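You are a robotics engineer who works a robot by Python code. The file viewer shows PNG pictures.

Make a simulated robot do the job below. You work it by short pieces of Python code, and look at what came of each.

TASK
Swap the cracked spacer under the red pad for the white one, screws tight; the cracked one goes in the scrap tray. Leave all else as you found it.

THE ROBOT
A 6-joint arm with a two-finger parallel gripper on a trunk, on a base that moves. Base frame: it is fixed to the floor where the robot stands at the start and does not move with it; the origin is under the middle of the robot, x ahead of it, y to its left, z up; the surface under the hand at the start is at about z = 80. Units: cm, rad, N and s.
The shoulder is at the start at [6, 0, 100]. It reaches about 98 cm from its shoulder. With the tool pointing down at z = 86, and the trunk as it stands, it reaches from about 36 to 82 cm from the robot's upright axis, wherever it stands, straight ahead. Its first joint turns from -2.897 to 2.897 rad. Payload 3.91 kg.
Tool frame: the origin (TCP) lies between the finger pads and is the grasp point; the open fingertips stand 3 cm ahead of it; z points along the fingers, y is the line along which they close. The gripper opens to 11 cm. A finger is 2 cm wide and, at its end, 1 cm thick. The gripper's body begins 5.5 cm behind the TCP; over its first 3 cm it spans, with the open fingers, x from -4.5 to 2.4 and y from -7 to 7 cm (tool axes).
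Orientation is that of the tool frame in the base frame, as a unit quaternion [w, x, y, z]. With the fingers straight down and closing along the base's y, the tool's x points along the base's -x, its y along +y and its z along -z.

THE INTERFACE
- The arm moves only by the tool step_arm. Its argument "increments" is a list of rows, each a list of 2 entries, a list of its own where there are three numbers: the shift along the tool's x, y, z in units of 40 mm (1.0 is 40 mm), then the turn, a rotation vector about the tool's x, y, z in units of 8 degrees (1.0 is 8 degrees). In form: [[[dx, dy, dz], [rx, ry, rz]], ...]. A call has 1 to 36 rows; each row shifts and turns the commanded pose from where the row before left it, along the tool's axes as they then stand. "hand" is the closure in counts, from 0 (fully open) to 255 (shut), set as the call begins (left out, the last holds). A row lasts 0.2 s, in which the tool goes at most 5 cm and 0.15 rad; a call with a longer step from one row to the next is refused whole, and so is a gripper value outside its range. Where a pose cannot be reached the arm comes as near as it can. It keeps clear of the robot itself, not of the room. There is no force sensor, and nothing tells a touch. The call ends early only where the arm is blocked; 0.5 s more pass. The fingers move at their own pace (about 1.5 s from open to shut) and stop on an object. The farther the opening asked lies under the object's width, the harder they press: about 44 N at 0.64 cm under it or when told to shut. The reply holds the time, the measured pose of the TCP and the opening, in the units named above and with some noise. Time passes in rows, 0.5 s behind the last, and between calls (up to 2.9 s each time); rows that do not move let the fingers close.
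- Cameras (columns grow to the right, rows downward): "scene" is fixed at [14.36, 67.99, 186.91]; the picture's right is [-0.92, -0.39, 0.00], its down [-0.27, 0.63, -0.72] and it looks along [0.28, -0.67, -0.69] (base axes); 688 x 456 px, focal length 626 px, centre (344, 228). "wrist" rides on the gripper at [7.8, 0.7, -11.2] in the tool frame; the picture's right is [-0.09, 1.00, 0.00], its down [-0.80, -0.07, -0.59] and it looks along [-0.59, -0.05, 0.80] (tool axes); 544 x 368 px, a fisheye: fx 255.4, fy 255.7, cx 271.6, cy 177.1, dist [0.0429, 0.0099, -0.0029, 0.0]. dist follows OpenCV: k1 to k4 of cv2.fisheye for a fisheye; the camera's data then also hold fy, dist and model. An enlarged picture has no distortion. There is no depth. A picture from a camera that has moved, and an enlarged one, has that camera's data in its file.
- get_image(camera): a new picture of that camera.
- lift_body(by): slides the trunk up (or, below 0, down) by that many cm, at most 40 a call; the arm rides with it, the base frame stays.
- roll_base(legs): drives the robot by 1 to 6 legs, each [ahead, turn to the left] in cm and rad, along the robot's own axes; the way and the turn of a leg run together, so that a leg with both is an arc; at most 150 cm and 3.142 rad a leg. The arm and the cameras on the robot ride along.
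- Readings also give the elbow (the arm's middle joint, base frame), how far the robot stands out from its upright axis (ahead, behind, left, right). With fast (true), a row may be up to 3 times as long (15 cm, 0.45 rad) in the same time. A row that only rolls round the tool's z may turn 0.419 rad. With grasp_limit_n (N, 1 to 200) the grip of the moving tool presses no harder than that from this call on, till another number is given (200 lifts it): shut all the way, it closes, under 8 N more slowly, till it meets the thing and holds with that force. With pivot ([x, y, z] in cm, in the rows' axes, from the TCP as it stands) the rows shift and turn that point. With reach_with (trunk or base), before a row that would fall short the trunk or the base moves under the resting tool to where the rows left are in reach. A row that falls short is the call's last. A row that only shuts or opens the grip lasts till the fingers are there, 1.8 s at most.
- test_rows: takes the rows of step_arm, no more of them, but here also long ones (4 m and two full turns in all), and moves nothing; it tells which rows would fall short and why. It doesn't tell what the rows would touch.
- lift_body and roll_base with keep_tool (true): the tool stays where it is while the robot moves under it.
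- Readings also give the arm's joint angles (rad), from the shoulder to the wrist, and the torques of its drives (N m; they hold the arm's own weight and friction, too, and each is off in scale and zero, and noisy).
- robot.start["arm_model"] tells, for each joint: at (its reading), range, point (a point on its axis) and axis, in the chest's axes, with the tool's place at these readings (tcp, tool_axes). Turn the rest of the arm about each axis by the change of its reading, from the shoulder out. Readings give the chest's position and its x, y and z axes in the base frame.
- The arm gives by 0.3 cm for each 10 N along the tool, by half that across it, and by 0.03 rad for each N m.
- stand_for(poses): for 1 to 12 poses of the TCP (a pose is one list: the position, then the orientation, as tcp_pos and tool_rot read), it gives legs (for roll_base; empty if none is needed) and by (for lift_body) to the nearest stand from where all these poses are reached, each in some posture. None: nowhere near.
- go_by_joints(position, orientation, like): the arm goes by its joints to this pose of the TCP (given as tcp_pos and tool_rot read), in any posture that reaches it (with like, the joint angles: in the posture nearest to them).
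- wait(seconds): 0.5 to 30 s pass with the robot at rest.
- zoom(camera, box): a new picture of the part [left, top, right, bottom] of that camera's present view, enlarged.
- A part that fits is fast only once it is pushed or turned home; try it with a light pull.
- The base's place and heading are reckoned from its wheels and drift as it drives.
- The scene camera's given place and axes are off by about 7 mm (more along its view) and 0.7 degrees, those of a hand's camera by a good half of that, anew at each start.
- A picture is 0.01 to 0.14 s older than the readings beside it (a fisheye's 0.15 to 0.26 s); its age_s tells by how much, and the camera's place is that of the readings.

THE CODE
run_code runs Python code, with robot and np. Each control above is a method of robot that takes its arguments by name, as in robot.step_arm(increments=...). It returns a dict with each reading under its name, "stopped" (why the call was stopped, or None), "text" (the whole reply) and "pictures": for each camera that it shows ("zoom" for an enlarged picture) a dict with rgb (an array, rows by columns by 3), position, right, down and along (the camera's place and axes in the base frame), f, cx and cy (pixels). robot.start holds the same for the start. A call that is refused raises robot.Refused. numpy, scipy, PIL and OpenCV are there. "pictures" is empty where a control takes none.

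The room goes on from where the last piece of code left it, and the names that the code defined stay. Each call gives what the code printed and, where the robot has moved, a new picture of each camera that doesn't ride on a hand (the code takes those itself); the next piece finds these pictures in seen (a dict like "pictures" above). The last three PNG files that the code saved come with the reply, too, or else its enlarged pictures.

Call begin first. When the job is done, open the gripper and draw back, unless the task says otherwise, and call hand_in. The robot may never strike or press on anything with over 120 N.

Request:
begin()

```text
The code runs in /workdir/runs/start0.
t: 0.0
tcp_pos: [32.87, -27.51, 117.65]
tool_rot: [-0.001, 0.001, 1.0, 0.0]
width: 11.0
joint angles: [0.798, -0.059, 0.0, 1.785, 0.0, 1.415, -0.798]
joint torques: [0.12, -11.06, 0.05, -12.34, 0.03, 0.16, 0.04]
elbow: [7.14, -0.95, 140.33]
trunk travel left (down, up): [-42.5, 18.5]
robot x, y, heading: [0.15, -0.09, 0.0]
stands out: [38.4, 26.0, 26.3, 34.6]
chest position: [-0.09, -0.0, 99.92]
chest axes: [[1.0, 0.0001, 0.0], [-0.0001, 1.0, 0.0], [0.0, 0.0, 1.0]]
at 0 s; pictures: scene
```

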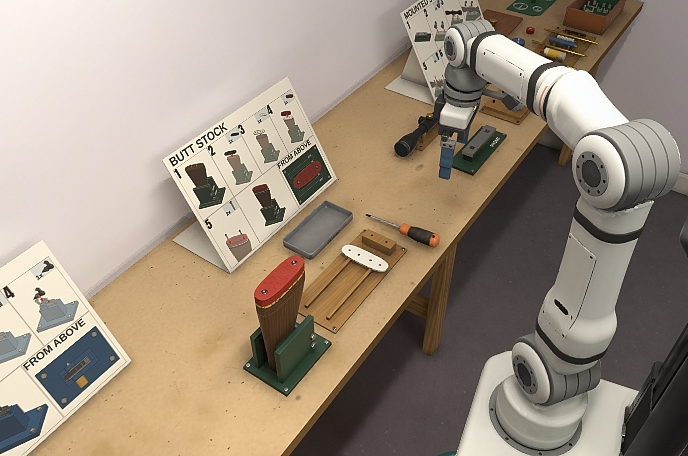

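```python
from PIL import Image
import json
print({k:v for k,v in robot.start.items() if k not in ('pictures',)})
def save(p,name):
    Image.fromarray(np.asarray(p['rgb']).astype(np.uint8)).save(name)
r=robot.zoom(camera='scene',box=[160,70,345,280]); save(r['pictures']['zoom'],'z1.png')
r=robot.zoom(camera='scene',box=[230,240,350,400]); save(r['pictures']['zoom'],'z2.png')
r=robot.zoom(camera='scene',box=[275,190,450,340]); save(r['pictures']['zoom'],'z3.png')
print({k:v for k,v in r['pictures']['zoom'].items() if k!='rgb'}, r['pictures']['zoom']['rgb'].shape)
```

```text
{'stopped': None, 'text': 't: 0.0\ntcp_pos: [32.87, -27.51, 117.65]\ntool_rot: [-0.001, 0.001, 1.0, 0.0]\nwidth: 11.0\njoint angles: [0.798, -0.059, 0.0, 1.785, 0.0, 1.415, -0.798]\njoint torques: [0.12, -11.06, 0.05, -12.34, 0.03, 0.16, 0.04]\nelbow: [7.14, -0.95, 140.33]\ntrunk travel left (down, up): [-42.5, 18.5]\nrobot x, y, heading: [0.15, -0.09, 0.0]\nstands out: [38.4, 26.0, 26.3, 34.6]\nchest position: [-0.09, -0.0, 99.92]\nchest axes: [[1.0, 0.0001, 0.0], [-0.0001, 1.0, 0.0], [0.0, 0.0, 1.0]]', 't': 0.0, 'tcp_pos': [32.87, -27.51, 117.65], 'tool_rot': [-0.001, 0.001, 1.0, 0.0], 'width': 11.0, 'joint angles': [0.798, -0.059, 0.0, 1.785, 0.0, 1.415, -0.798], 'joint torques': [0.12, -11.06, 0.05, -12.34, 0.03, 0.16, 0.04], 'elbow': [7.14, -0.95, 140.33], 'trunk travel left (down, up)': [-42.5, 18.5], 'robot x, y, heading': [0.15, -0.09, 0.0], 'stands out': [38.4, 26.0, 26.3, 34.6], 'chest position': [-0.09, -0.0, 99.92], 'chest axes': [[1.0, 0.0001, 0.0], [-0.0001, 1.0, 0.0], [0.0, 0.0, 1.0]], 'arm_model': {'at': [0.79762, -0.05969, 0.0, 1.78547, 0.0, 1.41581, -0.79762], 'range': [[-2.86234, 2.86234], [-1.46608, 2.05949], [0.0, 0.0], [0.03491, 2.56563], [-2.86234, 2.86234], [-2.00713, 2.00713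], [-3.00197, 3.00197]], 'point': [[6.0, 0.0, -15.98], [6.0, 0.0, 0.02], [5.5, 0.51, 11.99], [6.97, -0.99, 40.17], [15.55, -9.78, 42.08], [32.91, -27.57, 38.19], [32.91, -27.57, 31.19]], 'axis': [[0.0, 0.0, -1.0], [0.7156, 0.6985, 0.0], [0.0, 0.0, 0.0], [0.7156, 0.6985, 0.0], [0.6901, -0.7071, -0.1544], [0.7156, 0.6985, 0.0], [0.0, 0.0, -1.0]], 'slides': [False, False, False, False, False, False, False], 'tcp': [32.91, -27.57, 17.69], 'tool_axes': [[-1.0, -0.0001, 0.0], [-0.0001, 1.0, 0.0], [0.0, 0.0, -1.0]]}}
{'position': array([ 14.36,  67.99, 186.91]), 'right': array([-0.9208, -0.3901,  0.    ]), 'down': array([-0.2689,  0.6348, -0.7244]), 'along': array([ 0.2826, -0.667 , -0.6894]), 'f': 1904.3, 'cx': 287.8, 'cy': 115.5, 'age_s': 0.099} (456, 688, 3)
at 0 s; pictures: z1.png, z2.png, z3.png
```

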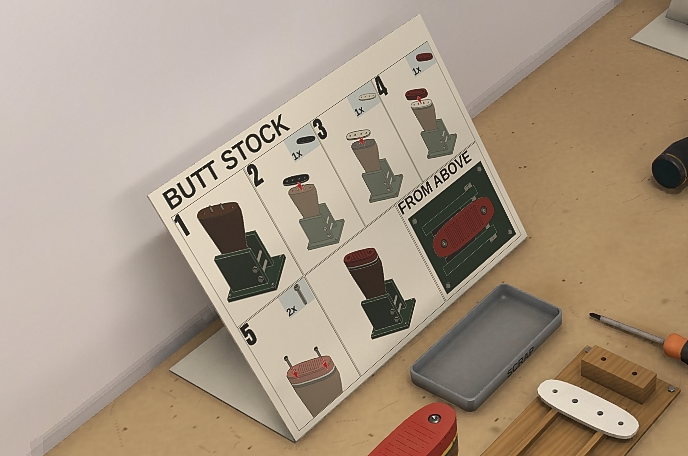

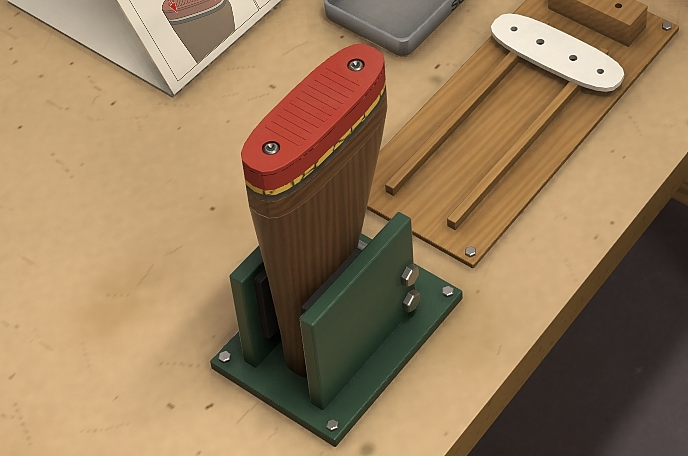

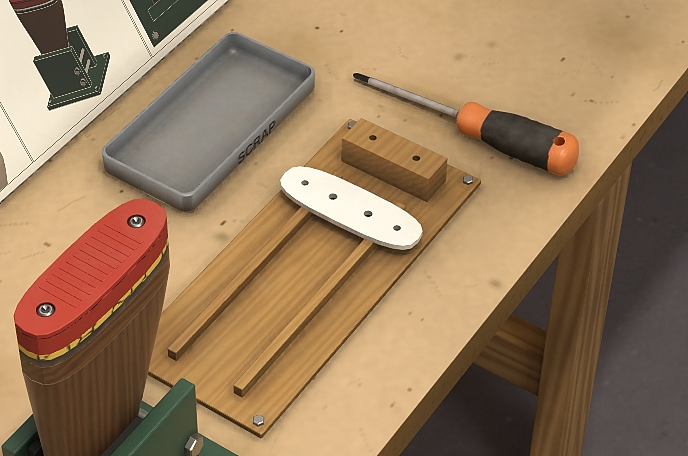

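```python
r=robot.zoom(camera='scene',box=[205,85,320,175]); save(r['pictures']['zoom'],'z1.png')
r=robot.zoom(camera='scene',box=[170,150,335,265]); save(r['pictures']['zoom'],'z2.png')
r=robot.zoom(camera='scene',box=[240,250,330,320]); save(r['pictures']['zoom'],'z3.png')
```

```text
at 0 s; pictures: z1.png, z2.png, z3.png
```

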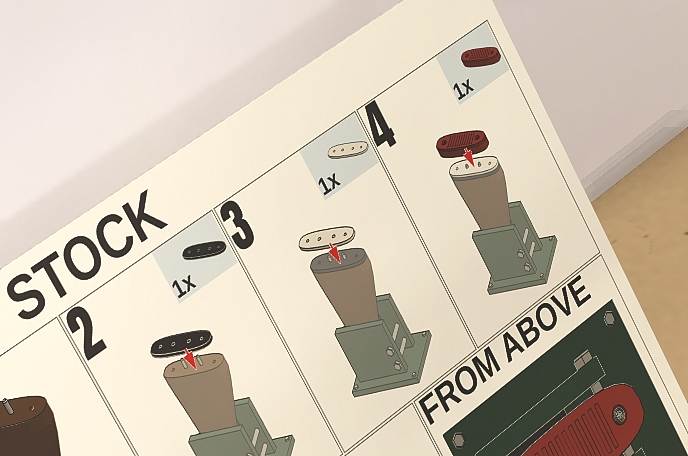

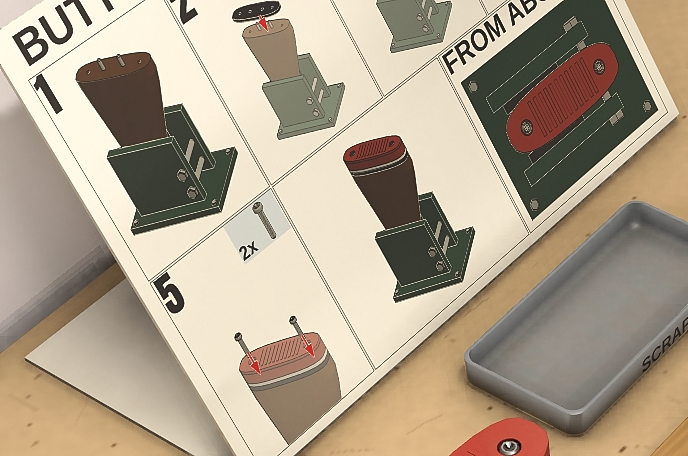

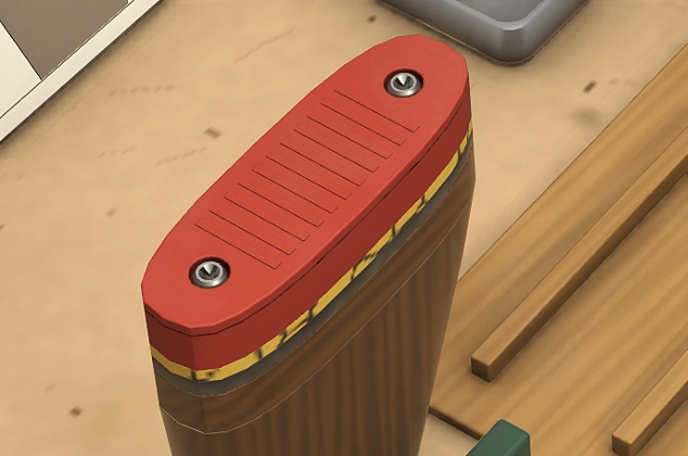

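```python
import cv2
from scipy.spatial.transform import Rotation as Rot
np.set_printoptions(precision=3,suppress=True,linewidth=160)
def ray(p,u,v):
    if 'dist' in p and p.get('dist') is not None and np.any(np.array(p['dist'])!=0):
        K=np.array([[p['f'],0,p['cx']],[0,p['fy'],p['cy']],[0,0,1.]])
        xy=cv2.fisheye.undistortPoints(np.array([[[u,v]]],float),K,np.array(p['dist'],float))[0,0]
    else:
        xy=np.array([(u-p['cx'])/p['f'],(v-p['cy'])/p.get('fy',p['f'])])
    d=np.array(p['along'])+xy[0]*np.array(p['right'])+xy[1]*np.array(p['down'])
    return np.array(p['position'],float),d/np.linalg.norm(d)
def onz(p,u,v,z):
    o,d=ray(p,u,v); return o+d*(z-o[2])/d[2]
def proj(p,X):
    X=np.array(X,float)-np.array(p['position'])
    c=np.array([X@p['right'],X@p['down'],X@p['along']])
    if 'dist' in p and p.get('dist') is not None and np.any(np.array(p['dist'])!=0):
        K=np.array([[p['f'],0,p['cx']],[0,p['fy'],p['cy']],[0,0,1.]])
        return cv2.fisheye.distortPoints(np.array([[c[:2]/c[2]]]),K,np.array(p['dist'],float))[0,0]
    return np.array([p['cx']+p['f']*c[0]/c[2],p['cy']+p.get('fy',p['f'])*c[1]/c[2]])
def tri(rays):
    A=np.zeros((3,3));b=np.zeros(3)
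    for o,d in rays:
        M=np.eye(3)-np.outer(d,d);A+=M;b+=M@o
    X=np.linalg.solve(A,b)
    return X,[np.linalg.norm(np.cross(X-o,d)) for o,d in rays]
r=robot.get_image(camera='scene'); S0=r['pictures']['scene']
for n,(u,v,z) in dict(tip=(366,215,81),hend=(438,241,81.5),white1=(343,249,82),white2=(388,268,82),tray=(318,230,80.5),block=(378,238,83),
   c1=(244,367,81),c2=(287,393,81),c3=(331,344,81),scr1=(264,292,100),scr2=(293,263,100),edge1=(290,455,80),edge2=(560,140,80),b1=(335,333,80.5),b2=(406,250,80.5)).items():
    print(n,onz(S0,u,v,z))
r=robot.get_image(camera='wrist'); W=r['pictures']['wrist']; save(W,'w.png'); print({k:v for k,v in W.items() if k!='rgb'})
```

```text
tip [ 54.54  -40.984  81.   ]
hend [ 35.136 -38.607  81.5  ]
white1 [ 54.792 -26.837  82.   ]
white2 [ 42.988 -25.256  82.   ]
tray [ 63.581 -31.816  80.5  ]
block [ 48.207 -32.522  83.   ]
c1 [60.445 10.203 81.   ]
c2 [49.922 12.125 81.   ]
c3 [46.757 -1.629 81.   ]
scr1 [ 56.793   5.112 100.   ]
scr2 [ 55.149  -3.428 100.   ]
edge1 [44.07  22.692 80.   ]
edge2 [ 14.88  -94.058  80.   ]
b1 [47.268 -4.844 80.5  ]
b2 [ 41.455 -33.727  80.5  ]
{'position': array([ 24.99, -26.96, 128.86]), 'right': array([0.088, 0.996, 0.002]), 'down': array([ 0.801, -0.072,  0.594]), 'along': array([ 0.592, -0.051, -0.804]), 'f': 255.4, 'cx': 271.6, 'cy': 177.1, 'fy': 255.7, 'dist': array([ 0.043,  0.01 , -0.003,  0.   ]), 'model': 'fisheye', 'age_s': 0.218}
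at 0 s; pictures: w.png
```

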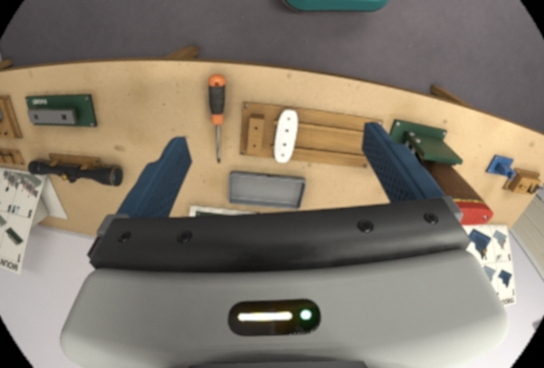

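```python
def q2R(q): return Rot.from_quat([q[1],q[2],q[3],q[0]]).as_matrix()
def R2q(R):
    q=Rot.from_matrix(R).as_quat(); return [q[3],q[0],q[1],q[2]]
def Rz(a): return Rot.from_rotvec([0,0,a]).as_matrix()
def Ry(a): return Rot.from_rotvec([0,a,0]).as_matrix()
def Rx(a): return Rot.from_rotvec([a,0,0]).as_matrix()
D0=np.diag([-1.,1,-1])
def down(yaw): return Rz(np.radians(yaw))@D0
st={'P':np.array(robot.start['tcp_pos']),'R':q2R(robot.start['tool_rot']),'last':robot.start}
def meas(r=None):
    r=r or st['last']; return np.array(r['tcp_pos']),q2R(r['tool_rot'])
def rows_for(way,v=3.0,w=0.12,P=None,R=None):
    P=st['P'].copy() if P is None else P; R=st['R'].copy() if R is None else R
    rows=[]
    for (P1,R1) in way:
        P1=np.array(P1,float)
        rv=Rot.from_matrix(R.T@R1).as_rotvec()
        n=max(1,int(np.ceil(max(np.linalg.norm(P1-P)/v,np.linalg.norm(rv)/w)-1e-9)))
        dP=(P1-P)/n; dR=Rot.from_rotvec(rv/n).as_matrix()
        for i in range(n):
            rows.append([(R.T@dP/4).tolist(),(np.degrees(rv/n)/8).tolist()])
            P=P+dP; R=R@dR
    return rows,P,R
def apply_rows(rows,P,R):
    for d,rr in rows:
        P=P+R@(4*np.array(d)); R=R@Rot.from_rotvec(np.radians(8*np.array(rr))).as_matrix()
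    return P,R
def rep(r=None):
    r=r or st['last']; P,R=meas(r)
    print('t',r['t'],'P',P,'err',P-st['P'],'rerr',np.degrees(Rot.from_matrix(R@st['R'].T).as_rotvec()),'w',r['width'],'\n   q',r['joint angles'],'tau',r['joint torques'],'STOP '+str(r['stopped']) if r['stopped'] else '')
def send(rows,quiet=False,**kw):
    for i in range(0,len(rows),36):
        ch=rows[i:i+36]
        r=robot.step_arm(increments=ch,**kw); st['last']=r
        st['P'],st['R']=apply_rows(ch,st['P'],st['R'])
        if r['stopped']:
            print('STOPPED',r['text']); st['P'],st['R']=meas(r); raise RuntimeError('stopped')
    if not quiet: rep(r)
    return r
def go(P=None,R=None,v=3.0,w=0.12,**kw):
    P=st['P'] if P is None else P; R=st['R'] if R is None else R
    rows,_,_=rows_for([(P,R)],v,w); return send(rows,**kw)
def test(way,v=3.0,w=0.12):
    rows,_,_=rows_for(way,100,3); r=robot.test_rows(increments=rows); print(r['text']); return r
def zoom(cam,box,name=None):
    r=robot.zoom(camera=cam,box=[int(round(b)) for b in box]); p=r['pictures']['zoom']; p=dict(p)
    if name: save(p,name)
    return p
def wimg(name=None,scale=2):
    r=robot.get_image(camera='wrist'); p=r['pictures']['wrist']
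    if name: Image.fromarray(p['rgb']).resize((544*scale,368*scale),Image.LANCZOS).save(name)
    return p
a=zoom('wrist',[170,65,290,175],'z1.png'); print({k:v for k,v in a.items() if k!='rgb'},a['rgb'].shape)
b=zoom('wrist',[230,90,390,210],'z2.png')
c=zoom('scene',[355,200,450,260],'z3.png')
print(robot.zoom(camera='wrist',box=[170,65,290,175]).keys())
```

```text
{'position': array([ 24.99, -26.96, 128.86]), 'right': array([0.088, 0.996, 0.002]), 'down': array([ 0.801, -0.072,  0.594]), 'along': array([ 0.592, -0.051, -0.804]), 'f': 1047.8, 'cx': 463.9, 'cy': 531.9, 'age_s': 0.218} (544, 544, 3)
dict_keys(['stopped', 'text', '4.10 times; it has an f, cx and cy of its own', 'pictures'])
at 0 s; pictures: z1.png, z2.png, z3.png
```

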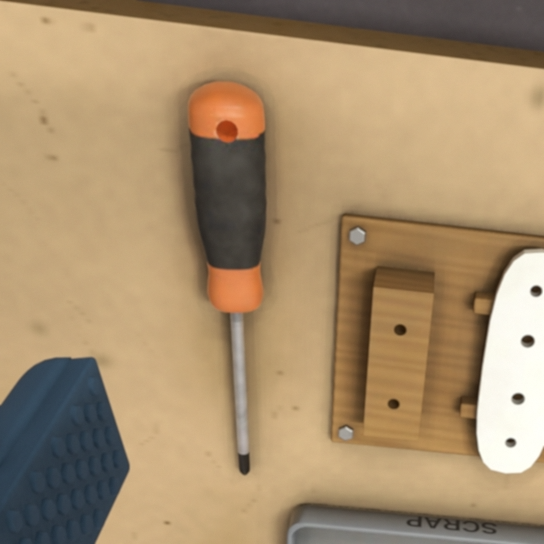

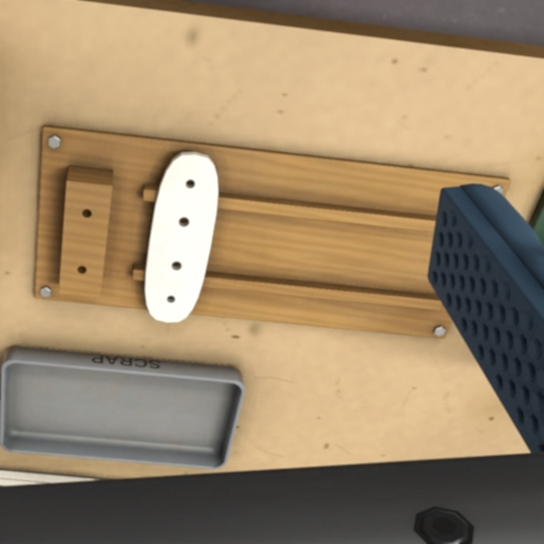

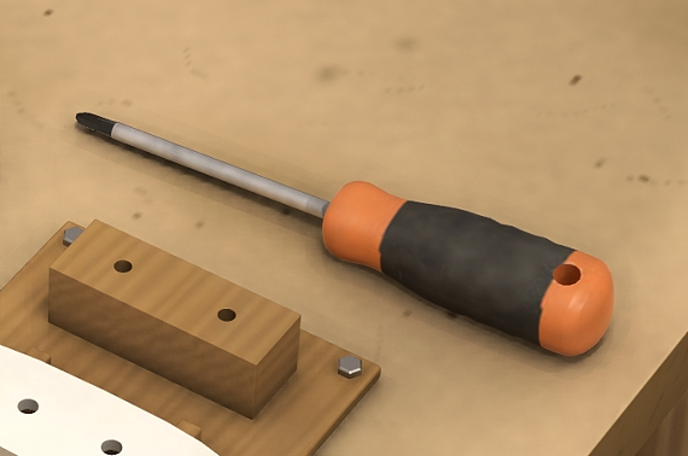

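```python
print(tri([ray(S0,264,292),ray(W,490,216)]),tri([ray(S0,293,263),ray(W,470,210)]))
views=[]
def zat(X,half=45,name=None,cam='wrist',keep=True):
    p=wimg() if cam=='wrist' else robot.get_image(camera='scene')['pictures']['scene']
    u,v=proj(p,X); H,Wd=p['rgb'].shape[:2]
    u=np.clip(u,half,Wd-half); v=np.clip(v,half,H-half)
    z=zoom(cam,[u-half,v-half,u+half,v+half],name)
    z['P'],z['R']=meas(); z['Pc'],z['Rc']=st['P'].copy(),st['R'].copy()
    return z
go([50,-28,112],down(-14))
w=wimg('w.png')
```

```text
(array([ 54.328,   8.766, 105.053]), [np.float64(0.0020909779897653534), np.float64(0.0020909779897598318)]) (array([ 51.745,   1.876, 105.94 ]), [np.float64(0.5868686252630156), np.float64(0.5868686252630242)])
t 1.9 P [ 49.89 -27.84 111.77] err [-0.11  0.16 -0.23] rerr [-0.114  0.014  0.333] w 11.0 
   q [0.564, 0.291, 0.0, 1.511, -0.003, 1.337, -0.325] tau [-0.01, -20.09, 0.2, -12.01, 0.15, 0.04, -0.02]
at 2 s; pictures: scene, w.png
```

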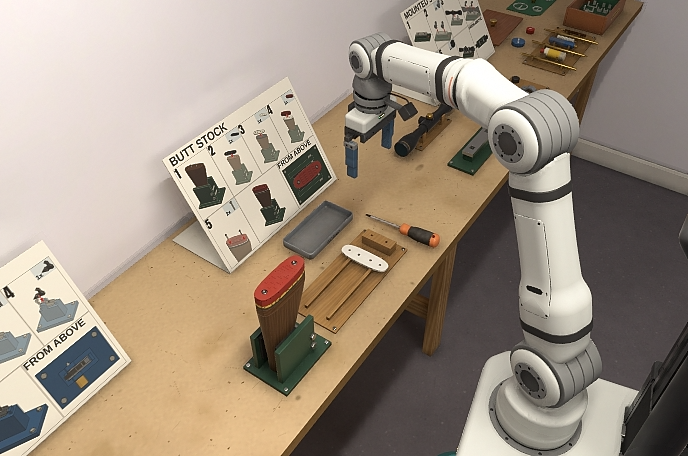

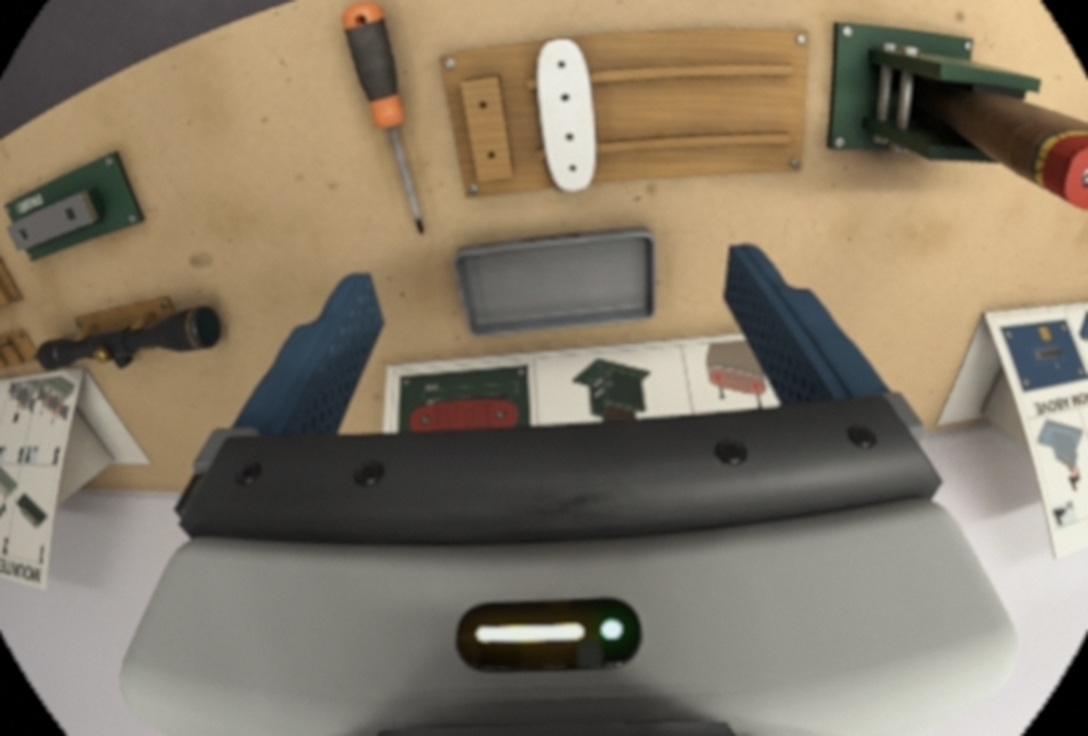

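```python
w0=w
Xc=onz(w0,265,60,81.5); print(Xc)
cal=[]
for i,(P,yaw) in enumerate([([48,-27,97],-14),([48,-27,95],-75),([48,-28,97],-135),([48,-28,92],-14),([48,-28,95],46),([48,-28,97],106)]):
    go(P,down(yaw),quiet=True); r=robot.wait(seconds=0.5); st['last']=r; rep()
    cal.append(zat(Xc,85))
def montage(ims,name,cols=3,size=None):
    ims=[i['rgb'] if isinstance(i,dict) else i for i in ims]
    if size: ims=[cv2.resize(i,size,interpolation=cv2.INTER_AREA) for i in ims]
    h=max(i.shape[0] for i in ims); w=max(i.shape[1] for i in ims)
    cols=min(cols,len(ims)); rows=(len(ims)+cols-1)//cols
    M=np.zeros((rows*h,cols*w,3),np.uint8)
    for k,i in enumerate(ims): M[k//cols*h:k//cols*h+i.shape[0],k%cols*w:k%cols*w+i.shape[1]]=i
    Image.fromarray(M).save(name)
montage(cal,'m.png')
```

```text
[ 49.264 -28.993  81.5  ]
t 4.1 P [ 48.03 -27.05  96.97] err [ 0.03 -0.05 -0.03] rerr [-0.014 -0.114  0.333] w 11.0 
   q [0.571, 0.36, 0.0, 1.834, -0.002, 0.944, -0.332] tau [0.19, -20.93, 0.17, -11.14, 0.04, 0.14, 0.02] 
t 6.7 P [ 48.09 -27.05  95.08] err [ 0.09 -0.05  0.08] rerr [-0.14  -0.182  0.114] w 11.0 
   q [0.571, 0.387, 0.0, 1.854, 0.0, 0.895, 0.738] tau [0.34, -21.11, 0.04, -10.31, 0.08, 0.1, -0.01] 
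t 9.5 P [ 48.16 -28.21  97.12] err [ 0.16 -0.21  0.12] rerr [ 0.026 -0.362  0.178] w 11.0 
   q [0.592, 0.375, 0.0, 1.81, 0.005, 0.953, 1.759] tau [0.1, -21.07, 0.0, -10.77, 0.06, 0.08, 0.02] 
t 13.9 P [ 47.99 -28.15  91.89] err [-0.01 -0.15 -0.11] rerr [-0.114  0.014 -0.009] w 11.0 
   q [0.59, 0.445, 0.0, 1.861, 0.0, 0.836, -0.347] tau [0.12, -21.58, 0.27, -9.84, 0.05, 0.12, 0.08] 
t 16.6 P [ 48.19 -28.03  94.84] err [ 0.19 -0.03 -0.16] rerr [0.105 0.045 0.156] w 11.0 
   q [0.588, 0.403, 0.0, 1.833, 0.0, 0.908, -1.391] tau [0.01, -21.25, 0.22, -10.42, 0.05, 0.11, 0.09] 
t 19.2 P [ 48.1  -28.1   96.99] err [ 0.1  -0.1  -0.01] rerr [-0.023  0.16   0.008] w 11.0 
   q [0.588, 0.377, 0.0, 1.808, 0.0, 0.958, -2.438] tau [0.29, -20.64, 0.09, -10.74, 0.06, 0.08, 0.08]
at 19 s; pictures: scene, m.png
```

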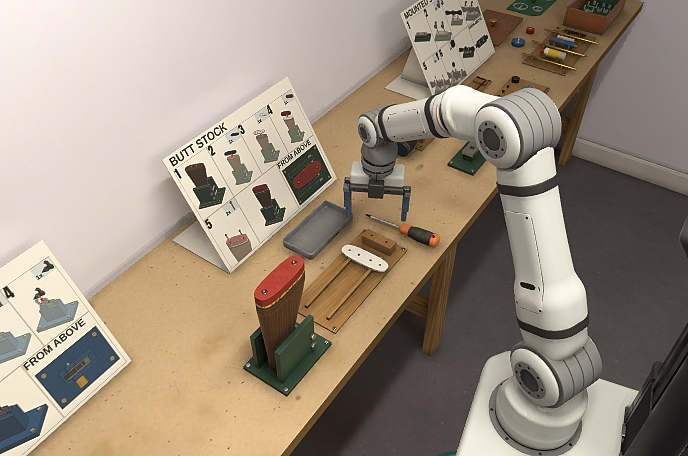

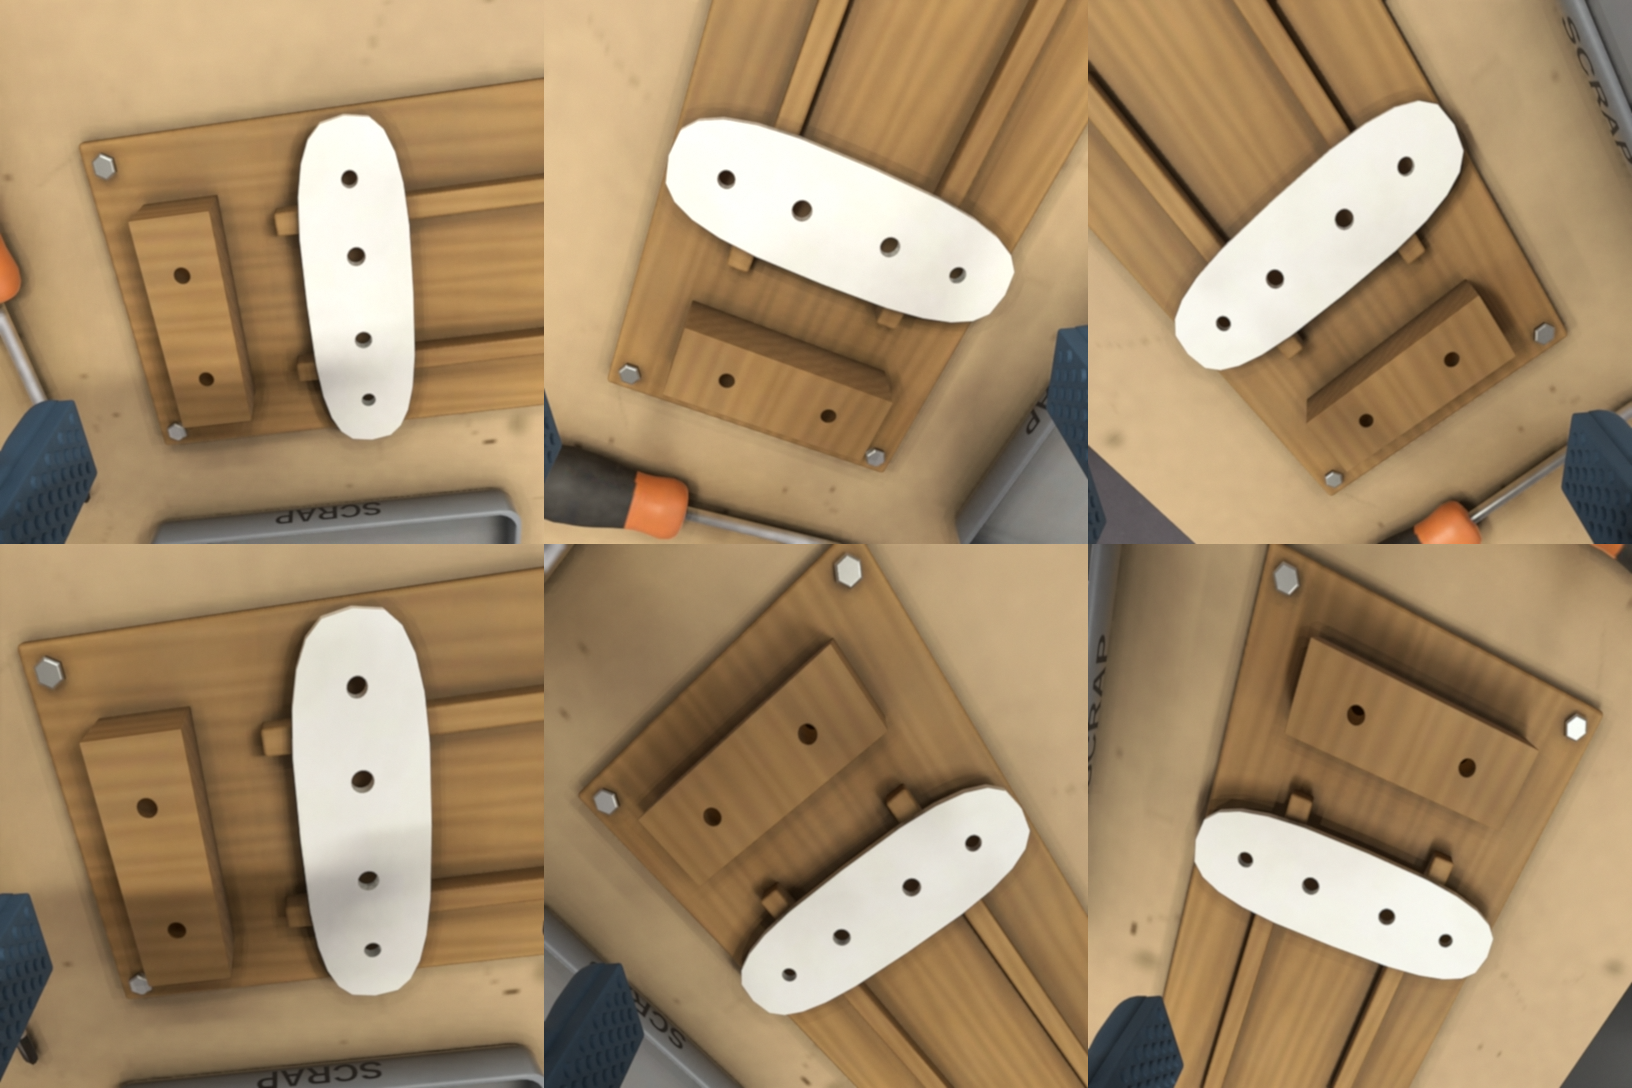

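```python
from scipy.optimize import least_squares
obs=[[(349,178),(356,256),(363,339),(368,399),(182,275),(206,379)],
[(726,179),(801,210),(890,246),(957,274),(726,380),(828,415)],
[(1223,323),(1274,278),(1344,218),(1405,165),(1366,420),(1451,359)],
[(357,686),(362,781),(368,880),(372,949),(147,807),(177,930)],
[(973,842),(911,886),(841,936),(789,974),(807,734),(712,816)],
[(1445,940),(1386,916),(1311,885),(1245,859),(1467,767),(1356,714)]]
def blob(img,u,v,rad=16,fr=0.75):
    g=cv2.cvtColor(img,cv2.COLOR_RGB2GRAY).astype(float)
    u=int(round(u));v=int(round(v))
    s=g[v-rad:v+rad+1,u-rad:u+rad+1]
    s=cv2.resize(s,None,fx=4,fy=4,interpolation=cv2.INTER_CUBIC)
    bg=np.median(np.r_[s[0],s[-1],s[:,0],s[:,-1]]); lo=s.min()
    m=(s<lo+fr*(bg-lo)).astype(np.uint8)
    n,lab=cv2.connectedComponents(m); k=lab[np.unravel_index(np.argmin(s),s.shape)]
    cs,_=cv2.findContours((lab==k).astype(np.uint8),cv2.RETR_EXTERNAL,cv2.CHAIN_APPROX_NONE)
    e=cv2.fitEllipse(cv2.convexHull(cs[0]))
    return np.array([u-rad+(e[0][0]+.5)/4-.5,v-rad+(e[0][1]+.5)/4-.5]),np.array(e[1])/4
O=[]
for i in range(6):
    O.append([blob(cal[i]['rgb'],u-544*(i%3),v-544*(i//3),fr=0.8 if j<4 else 0.55)[0] for j,(u,v) in enumerate(obs[i])])
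O=np.array(O)
for c in cal:
    Rc=np.array([c['right'],c['down'],c['along']]).T
    print(c['R'].T@(c['position']-c['P']), (c['R'].T@Rc).round(3).tolist(), c['f'],c['cx'],c['cy'])
for j in range(6): print(tri([ray(cal[i],*O[i,j]) for i in range(6)]))
rs=[robot.wait(seconds=0.5) for i in range(8)]
print(np.array([r['tcp_pos']+r['tool_rot']+r['joint angles'] for r in rs]))
print([robot.get_image(camera='wrist')['pictures']['wrist']['position'] for i in range(4)])
```

```text
[  7.797   0.715 -11.265] [[-0.086, -0.801, -0.592], [0.996, -0.068, -0.053], [0.002, -0.595, 0.804]] 694.0 318.4 515.6
[  7.748   0.586 -11.083] [[-0.088, -0.801, -0.592], [0.996, -0.071, -0.052], [-0.001, -0.595, 0.804]] 707.0 243.0 487.8
[  7.759   0.665 -11.23 ] [[-0.088, -0.802, -0.592], [0.996, -0.07, -0.053], [0.001, -0.594, 0.804]] 663.7 229.8 562.4
[  7.668   0.568 -11.293] [[-0.087, -0.801, -0.592], [0.996, -0.07, -0.052], [0.0, -0.594, 0.804]] 714.2 280.6 468.1
[  8.006   0.642 -11.385] [[-0.088, -0.802, -0.591], [0.996, -0.07, -0.053], [0.001, -0.593, 0.805]] 683.9 318.2 532.9
[  7.837   0.804 -11.181] [[-0.089, -0.8, -0.593], [0.996, -0.072, -0.053], [-0.0, -0.595, 0.803]] 665.3 307.8 562.4
(array([ 45.583, -25.304,  81.62 ]), [np.float64(0.1975034163007698), np.float64(0.12926598069142006), np.float64(0.1408962282861948), np.float64(0.13036396794618169), np.float64(0.1542123897737135), np.float64(0.29433969586521325)])
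(array([ 48.202, -25.843,  81.623]), [np.float64(0.19489143096318312), np.float64(0.12309707586870189), np.float64(0.14490024672308277), np.float64(0.13017346371098365), np.float64(0.1456256047878828), np.float64(0.3044946898040543)])
(array([ 51.424, -26.51 ,  81.632]), [np.float64(0.19224927603481146), np.float64(0.11159947779187061), np.float64(0.14583782789322716), np.float64(0.1286494635030486), np.float64(0.13132982000577823), np.float64(0.31804162599001956)])
(array([ 54.037, -27.049,  81.647]), [np.float64(0.18534453613982854), np.float64(0.10020281890687255), np.float64(0.14390765043872153), np.float64(0.13071162015788337), np.float64(0.11362536316712994), np.float64(0.32405085876702466)])
(array([ 46.507, -32.012,  82.738]), [np.float64(0.20728484064885241), np.float64(0.1226439020248184), np.float64(0.148300445444876), np.float64(0.1220402001216629), np.float64(0.16101802117860908), np.float64(0.3011632903622396)])
(array([ 50.541, -32.842,  82.754]), [np.float64(0.20366443962105485), np.float64(0.11383580433713496), np.float64(0.14540620807518898), np.float64(0.12347194406004862), np.float64(0.14441878587130305), np.float64(0.32762596142708794)])
[[ 48.1   -28.09   96.98    0.001   0.799  -0.602  -0.001   0.588   0.377   0.      1.808   0.      0.958  -2.436]
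 [ 48.1   -28.09   96.98    0.      0.798  -0.602  -0.001   0.588   0.377   0.      1.808   0.      0.958  -2.436]
 [ 48.1   -28.09   96.98    0.      0.798  -0.602  -0.001   0.588   0.377   0.      1.808   0.      0.958  -2.436]
 [ 48.1   -28.09   96.98    0.      0.798  -0.602  -0.001   0.588   0.377   0.      1.808   0.      0.958  -2.436]
 [ 48.1   -28.09   96.98    0.      0.798  -0.602  -0.001   0.588   0.377   0.      1.808   0.      0.958  -2.436]
 [ 48.1   -28.09   96.98    0.      0.798  -0.602  -0.001   0.588   0.377   0.      1.808   0.      0.958  -2.436]
 [ 48.1   -28.09   96.98    0.      0.798  -0.602  -0.001   0.588   0.377   0.      1.808   0.      0.958  -2.436]
 [ 48.1   -28.09   96.98    0.      0.798  -0.602  -0.001   0.588   0.377   0.      1.808   0.      0.958  -2.436]]
[array([ 49.52, -35.85, 108.17]), array([ 49.52, -35.85, 108.17]), array([ 49.52, -35.85, 108.17]), array([ 49.52, -35.85, 108.17])]
at 23 s; pictures: scene
```

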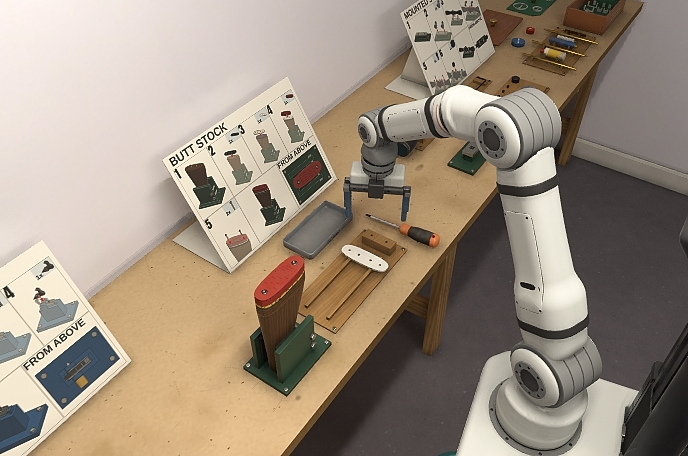

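```python
def camR(c): 
    M=np.array([c['right'],c['down'],c['along']],float).T
    U,_,Vt=np.linalg.svd(M); return U@Vt
Tc=np.mean([c['R'].T@(c['position']-c['P']) for c in cal],0)
Rtc=Rot.from_matrix([c['R'].T@camR(c) for c in cal]).mean().as_matrix()
print(Tc,Rtc)
def campose(c,mode):
    if mode=='cam': return np.array(c['position']),camR(c)
    if mode=='tcp': return c['P']+c['R']@Tc,c['R']@Rtc
    if mode=='cmd': return c['Pc']+c['Rc']@Tc,c['Rc']@Rtc
def res(x,mode):
    dt=x[:3];dR=Rot.from_rotvec(x[3:6]).as_matrix();X=x[6:].reshape(-1,3);out=[]
    for i,c in enumerate(cal):
        p,R=campose(c,mode); p=p+R@dt; R=R@dR
        Y=(X-p)@R
        out.append((np.c_[c['cx']+c['f']*Y[:,0]/Y[:,2],c['cy']+c['f']*Y[:,1]/Y[:,2]]-O[i]).ravel())
    return np.r_[np.concatenate(out),dt/0.4*0.5,x[3:6]/0.007*0.5]
X0=np.array([tri([ray(cal[i],*O[i,j]) for i in range(6)])[0] for j in range(6)])
for mode in ['cam','tcp','cmd']:
    s=least_squares(res,np.r_[np.zeros(6),X0.ravel()],args=(mode,))
    print(mode,np.sqrt(np.mean(s.fun[:-6]**2)),s.x[:3],np.degrees(s.x[3:6]));print(s.x[6:].reshape(-1,3)); print(s.fun[:-6].reshape(6,6,2).mean(1).T)
for c in cal:
    p,R=campose(c,'cam'); Rt=R@Rtc.T; print(p-Rt@Tc-c['Pc'],np.degrees(Rot.from_matrix(Rt@c['Rc'].T).as_rotvec()),c['P']-c['Pc'])
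```

```text
[  7.803   0.663 -11.24 ] [[-0.088 -0.801 -0.592]
 [ 0.996 -0.07  -0.053]
 [ 0.001 -0.594  0.804]]
cam 1.4389930932798258 [ 0.291 -0.09  -0.369] [-0.909 -1.299  0.67 ]
[[ 45.645 -25.319  82.293]
 [ 48.22  -25.909  82.294]
 [ 51.392 -26.638  82.312]
 [ 53.96  -27.227  82.344]
 [ 46.402 -31.989  83.383]
 [ 50.374 -32.9    83.423]]
[[-1.595  0.979  1.521 -0.227  1.409 -2.093]
 [-1.873  0.91   0.659 -1.555  1.496  0.392]]
tcp 0.9943923881472941 [-0.119  0.527 -0.188] [ 0.601 -0.005 -0.227]
[[ 45.609 -25.314  82.133]
 [ 48.216 -25.847  82.115]
 [ 51.429 -26.503  82.091]
 [ 54.04  -27.034  82.076]
 [ 46.551 -31.964  83.297]
 [ 50.562 -32.787  83.27 ]]
[[ 0.069  0.231  0.266  0.233 -0.504 -0.28 ]
 [ 0.014 -0.74   0.142  1.211 -2.338  1.697]]
cmd 1.1948629595983389 [-0.423  0.184  0.136] [-0.135 -0.096  2.482]
[[ 45.689 -25.167  82.641]
 [ 48.182 -25.792  82.637]
 [ 51.251 -26.565  82.642]
 [ 53.738 -27.189  82.658]
 [ 46.308 -31.674  83.624]
 [ 50.154 -32.641  83.639]]
[[-1.283  0.727  1.815 -0.95   0.362 -0.663]
 [-1.588  0.485 -0.756 -0.609  0.362  2.154]]
[ 0.05  -0.007 -0.001] [-0.103 -0.107  0.417] [ 0.03 -0.05 -0.03]
[ 0.041 -0.124 -0.074] [-0.142 -0.261  0.079] [ 0.09 -0.05  0.08]
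[ 0.13  -0.235  0.107] [ 0.068 -0.355  0.192] [ 0.16 -0.21  0.12]
[ 0.099 -0.266 -0.057] [-0.083  0.011  0.013] [-0.01 -0.15 -0.11]
[ 0.058 -0.21  -0.027] [0.019 0.088 0.136] [ 0.19 -0.03 -0.16]
[-0.03  -0.156 -0.057] [ 0.048  0.228 -0.056] [ 0.1  -0.1  -0.01]
at 23 s; pictures: none, as the robot has not moved
```

```python
go([48,-28,116],down(40),quiet=True)
XS=np.array([53,5,105.3])
sv=[]
for P,yaw in [([53,5,116],-14),([53,5,113],-104),([53,5,113],76),([53,5,113],160)]:
    go(P,down(yaw),quiet=True); st['last']=robot.wait(seconds=0.5); rep()
    sv.append(zat(XS,85))
montage(sv,'m.png',2)
```

```text
t 29.2 P [ 53.21   4.96 115.85] err [ 0.21 -0.04 -0.15] rerr [-0.128 -0.1    0.219] w 11.0 
   q [-0.106, 0.166, 0.0, 1.571, -0.002, 1.403, 0.347] tau [0.31, -17.25, 0.04, -12.18, 0.07, 0.09, 0.0] 
t 32.8 P [ 52.98   4.96 112.83] err [-0.02 -0.04 -0.17] rerr [-0.392  0.13   0.031] w 11.0 
   q [-0.106, 0.169, 0.0, 1.646, -0.005, 1.326, 1.923] tau [-0.09, -17.18, 0.08, -12.37, 0.09, 0.09, -0.04] 
t 35.7 P [ 52.91   4.78 112.92] err [-0.09 -0.22 -0.08] rerr [ -0.132  -0.277 117.212] w 11.0 
   q [-0.099, 0.166, 0.0, 1.653, 0.003, 1.321, 3.007] tau [0.12, -16.88, 0.0, -11.97, 0.07, 0.09, 0.03] 
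t 39.3 P [ 53.11   4.82 112.97] err [ 0.11 -0.18 -0.03] rerr [ -0.048  -0.271 117.38 ] w 11.0 
   q [-0.099, 0.168, 0.0, 1.648, 0.003, 1.323, 1.541] tau [0.14, -16.86, 0.01, -12.31, 0.1, 0.09, 0.07]
at 39 s; pictures: scene, m.png
```

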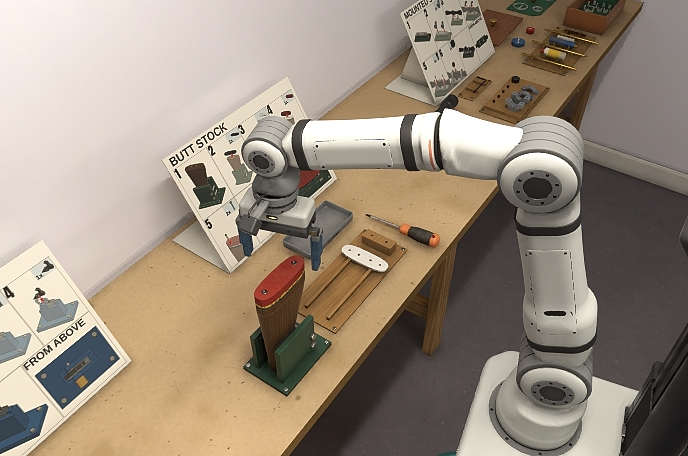

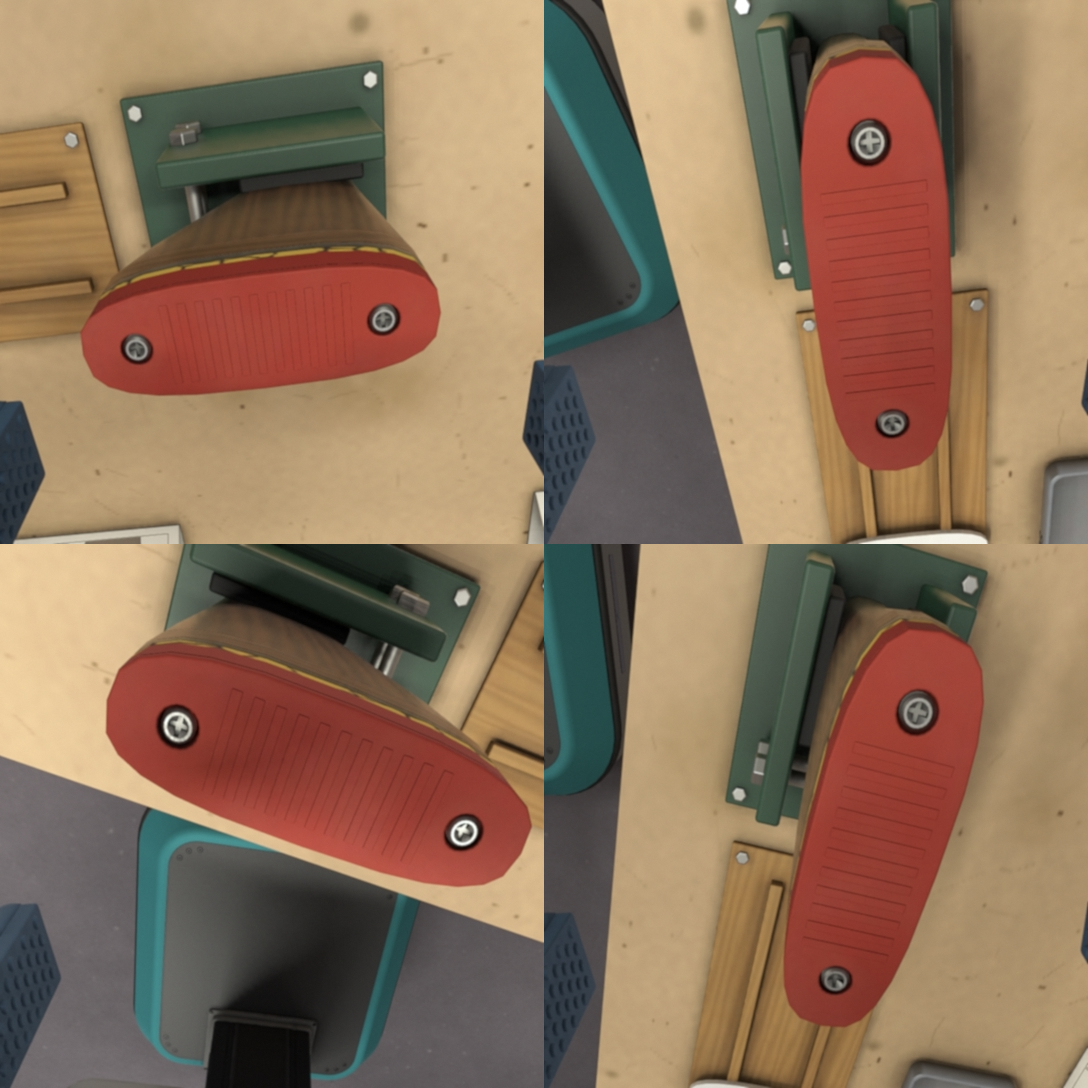

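```python
AM=robot.start['arm_model']
q0=np.array(AM['at']); AX=np.array(AM['axis']); PT=np.array(AM['point']); RG=np.array(AM['range'])
def fk(q,chest=None):
    R=np.eye(3); t=np.zeros(3); ax=[];pt=[]
    for i in range(7):
        ax.append(R@AX[i]); pt.append(R@PT[i]+t)
        if i==2: continue
        Ri=Rot.from_rotvec(AX[i]/np.linalg.norm(AX[i])*(q[i]-q0[i])).as_matrix()
        t=t+R@(PT[i]-Ri@PT[i]); R=R@Ri
    c=np.array(st['last']['chest position']) if chest is None else np.array(chest)
    return R@np.array(AM['tcp'])+t+c, R@np.array(AM['tool_axes']).T, np.array(ax), np.array(pt)+c
IDX=[0,1,3,4,5,6]
def ik(P,R,qs=None,chest=None):
    qs=np.array(st['last']['joint angles'] if qs is None else qs,float)
    def f(x):
        q=qs.copy(); q[IDX]=x; p,r,_,_=fk(q,chest)
        return np.r_[p-P,20*Rot.from_matrix(r@R.T).as_rotvec()]
    s=least_squares(f,qs[IDX]); q=qs.copy(); q[IDX]=s.x
    return q,np.linalg.norm(s.fun)
def jac(q):
    p,R,ax,pt=fk(q); J=np.zeros((6,6))
    for k,i in enumerate(IDX): J[:3,k]=np.cross(ax[i],(p-pt[i])/100); J[3:,k]=ax[i]
    return J
r=st['last']; print(r['text']); p,R,_,_=fk(r['joint angles']); print(p,R2q(R))
def campose_tool(p=None):
    p=p or wimg(); Rt=camR(p)@Rtc.T; return np.array(p['position'])-Rt@Tc,Rt
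print(campose_tool())
def send(rows,quiet=False,tol=1.0,**kw):
    for i in range(0,len(rows),36):
        ch=rows[i:i+36]
        r=robot.step_arm(increments=ch,**kw); st['last']=r
        st['P'],st['R']=apply_rows(ch,st['P'],st['R'])
        P,R=meas(r)
        bad=np.linalg.norm(P-st['P'])>tol or np.linalg.norm(Rot.from_matrix(R@st['R'].T).as_rotvec())>0.06
        if r['stopped'] or bad or 'short' in r['text']:
            print('STOPPED',r['text']); rep(r); st['P'],st['R']=P,R; raise RuntimeError('stopped')
    if not quiet: rep(r)
    return r
def check(rows):
    q=np.array(st['last']['joint angles']);P,R=st['P'].copy(),st['R'].copy()
    for k,row in enumerate(rows):
        P,R=apply_rows([row],P,R)
        if k%3==2 or k==len(rows)-1:
            q,e=ik(P,R,q)
            if e>0.1 or np.any(q[IDX]<RG[IDX,0]+0.01) or np.any(q[IDX]>RG[IDX,1]-0.01): raise RuntimeError(f'limit row {k} {q} {e}')
    return q
def go(P=None,R=None,v=3.0,w=0.12,**kw):
    P=st['P'] if P is None else P; R=st['R'] if R is None else R
    rows,_,_=rows_for([(P,R)],v,w); check(rows); return send(rows,**kw)
def yaw_of(R): 
    M=R@D0.T; return np.degrees(np.arctan2(M[1,0],M[0,0]))
st['R']=down(yaw_of(meas()[1])); print(yaw_of(st['R']),st['P'])
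```

```text
t: 39.3
tcp_pos: [53.11, 4.82, 112.97]
tool_rot: [0.0, 0.66, 0.751, 0.002]
width: 11.0
joint angles: [-0.099, 0.168, 0.0, 1.648, 0.003, 1.323, 1.541]
joint torques: [0.14, -16.86, 0.01, -12.31, 0.1, 0.09, 0.07]
elbow: [16.31, 1.47, 138.71]
trunk travel left (down, up): [-42.5, 18.5]
robot x, y, heading: [0.15, -0.09, 0.0]
stands out: [60.2, 26.0, 26.3, 26.3]
chest position: [-0.08, -0.0, 99.92]
chest axes: [[1.0, 0.0001, -0.0001], [-0.0001, 1.0, 0.0], [0.0001, 0.0, 1.0]]
[ 52.959   4.737 112.923] [np.float64(-0.0001801634525742489), np.float64(0.6603722702529133), np.float64(0.7509358636899623), np.float64(0.001939290167512382)]
(array([ 53.134,   4.703, 112.963]), array([[-0.126,  0.992,  0.003],
       [ 0.992,  0.126,  0.002],
       [ 0.002,  0.003, -1.   ]]))
-82.61960957121894 [ 53.   5. 113.]
at 39 s; pictures: none, as the robot has not moved
```

```python
def zat(X,half=45,name=None,cam='wrist'):
    p=wimg() if cam=='wrist' else robot.get_image(camera='scene')['pictures']['scene']
    u,v=proj(p,X); H,Wd=p['rgb'].shape[:2]
    hx=half if cam=='wrist' else half*1.5
    u=np.clip(u,hx,Wd-hx); v=np.clip(v,half,H-half)
    z=zoom(cam,[u-hx,v-half,u+hx,v+half],name)
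    z['P'],z['R']=meas(); z['Pc'],z['Rc']=st['P'].copy(),st['R'].copy(); z['q']=st['last']['joint angles']; z['chest']=st['last']['chest position']; z['cam']=cam
    return z
def settle(t=0.5):
    st['last']=robot.wait(seconds=t); return st['last']
def tilt(yaw,a): return down(yaw)@Ry(np.radians(a))
sv2=[]
for P,R in [([53,5,113],down(-14)),([53,5,113],down(45)),([53,5,113],down(105)),([53,5,113],down(150)),([53,5,116],down(76)),([51,5,114],tilt(-14,25)),([47,6.5,110.5],tilt(-14,-35))]:
    go(P,R,quiet=True); settle(); rep()
    sv2.append(zat(XS,85))
montage(sv2,'m.png',4)
```

```text
t 42.2 P [ 53.03   4.79 113.01] err [ 0.03 -0.21  0.01] rerr [ 0.255  0.2   -0.364] w 11.0 
   q [-0.099, 0.169, 0.0, 1.646, 0.005, 1.326, 0.349] tau [0.17, -16.87, -0.09, -12.04, 0.1, 0.1, 0.09] 
t 44.8 P [ 53.13   4.73 112.96] err [ 0.13 -0.27 -0.04] rerr [ 0.299 -0.124 -0.227] w 11.0 
   q [-0.099, 0.168, 0.0, 1.648, 0.003, 1.325, -0.684] tau [0.24, -17.17, 0.26, -12.13, 0.06, 0.1, 0.1] 
t 47.5 P [ 52.92   4.78 113.05] err [-0.08 -0.22  0.05] rerr [ 0.343 -0.118 -0.619] w 11.0 
   q [-0.098, 0.169, 0.0, 1.644, 0.007, 1.326, -1.728] tau [0.01, -17.22, 0.19, -11.94, 0.03, 0.02, 0.09] 
t 49.8 P [ 53.05   4.74 112.92] err [ 0.05 -0.26 -0.08] rerr [ 0.221 -0.059 -0.269] w 11.0 
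   q [-0.101, 0.168, 0.0, 1.648, 0.003, 1.325, -2.513] tau [0.32, -16.64, 0.16, -12.02, 0.05, 0.1, 0.06] 
t 52.8 P [ 53.     4.71 116.02] err [-0.   -0.29  0.02] rerr [ 0.282 -0.361 -0.059] w 11.0 
   q [-0.098, 0.157, 0.0, 1.583, 0.005, 1.396, -1.225] tau [0.15, -16.52, 0.21, -11.97, 0.05, 0.09, -0.04] 
t 56.5 P [ 50.9    4.83 113.96] err [-0.1  -0.17 -0.04] rerr [ 0.404 -0.03  -0.091] w 11.0 
   q [-0.049, 0.326, 0.0, 1.457, 0.133, 1.775, 0.293] tau [-0.17, -20.16, 0.15, -11.65, 0.24, 0.54, -0.03] 
t 59.2 P [ 47.32   6.28 110.36] err [ 0.32 -0.22 -0.14] rerr [ 0.285 -0.225 -0.354] w 11.0 
   q [-0.3, -0.188, 0.0, 2.215, -0.522, 0.639, 0.901] tau [0.32, -7.9, 0.1, -12.86, -0.21, -0.21, 0.0]
at 59 s; pictures: scene
```

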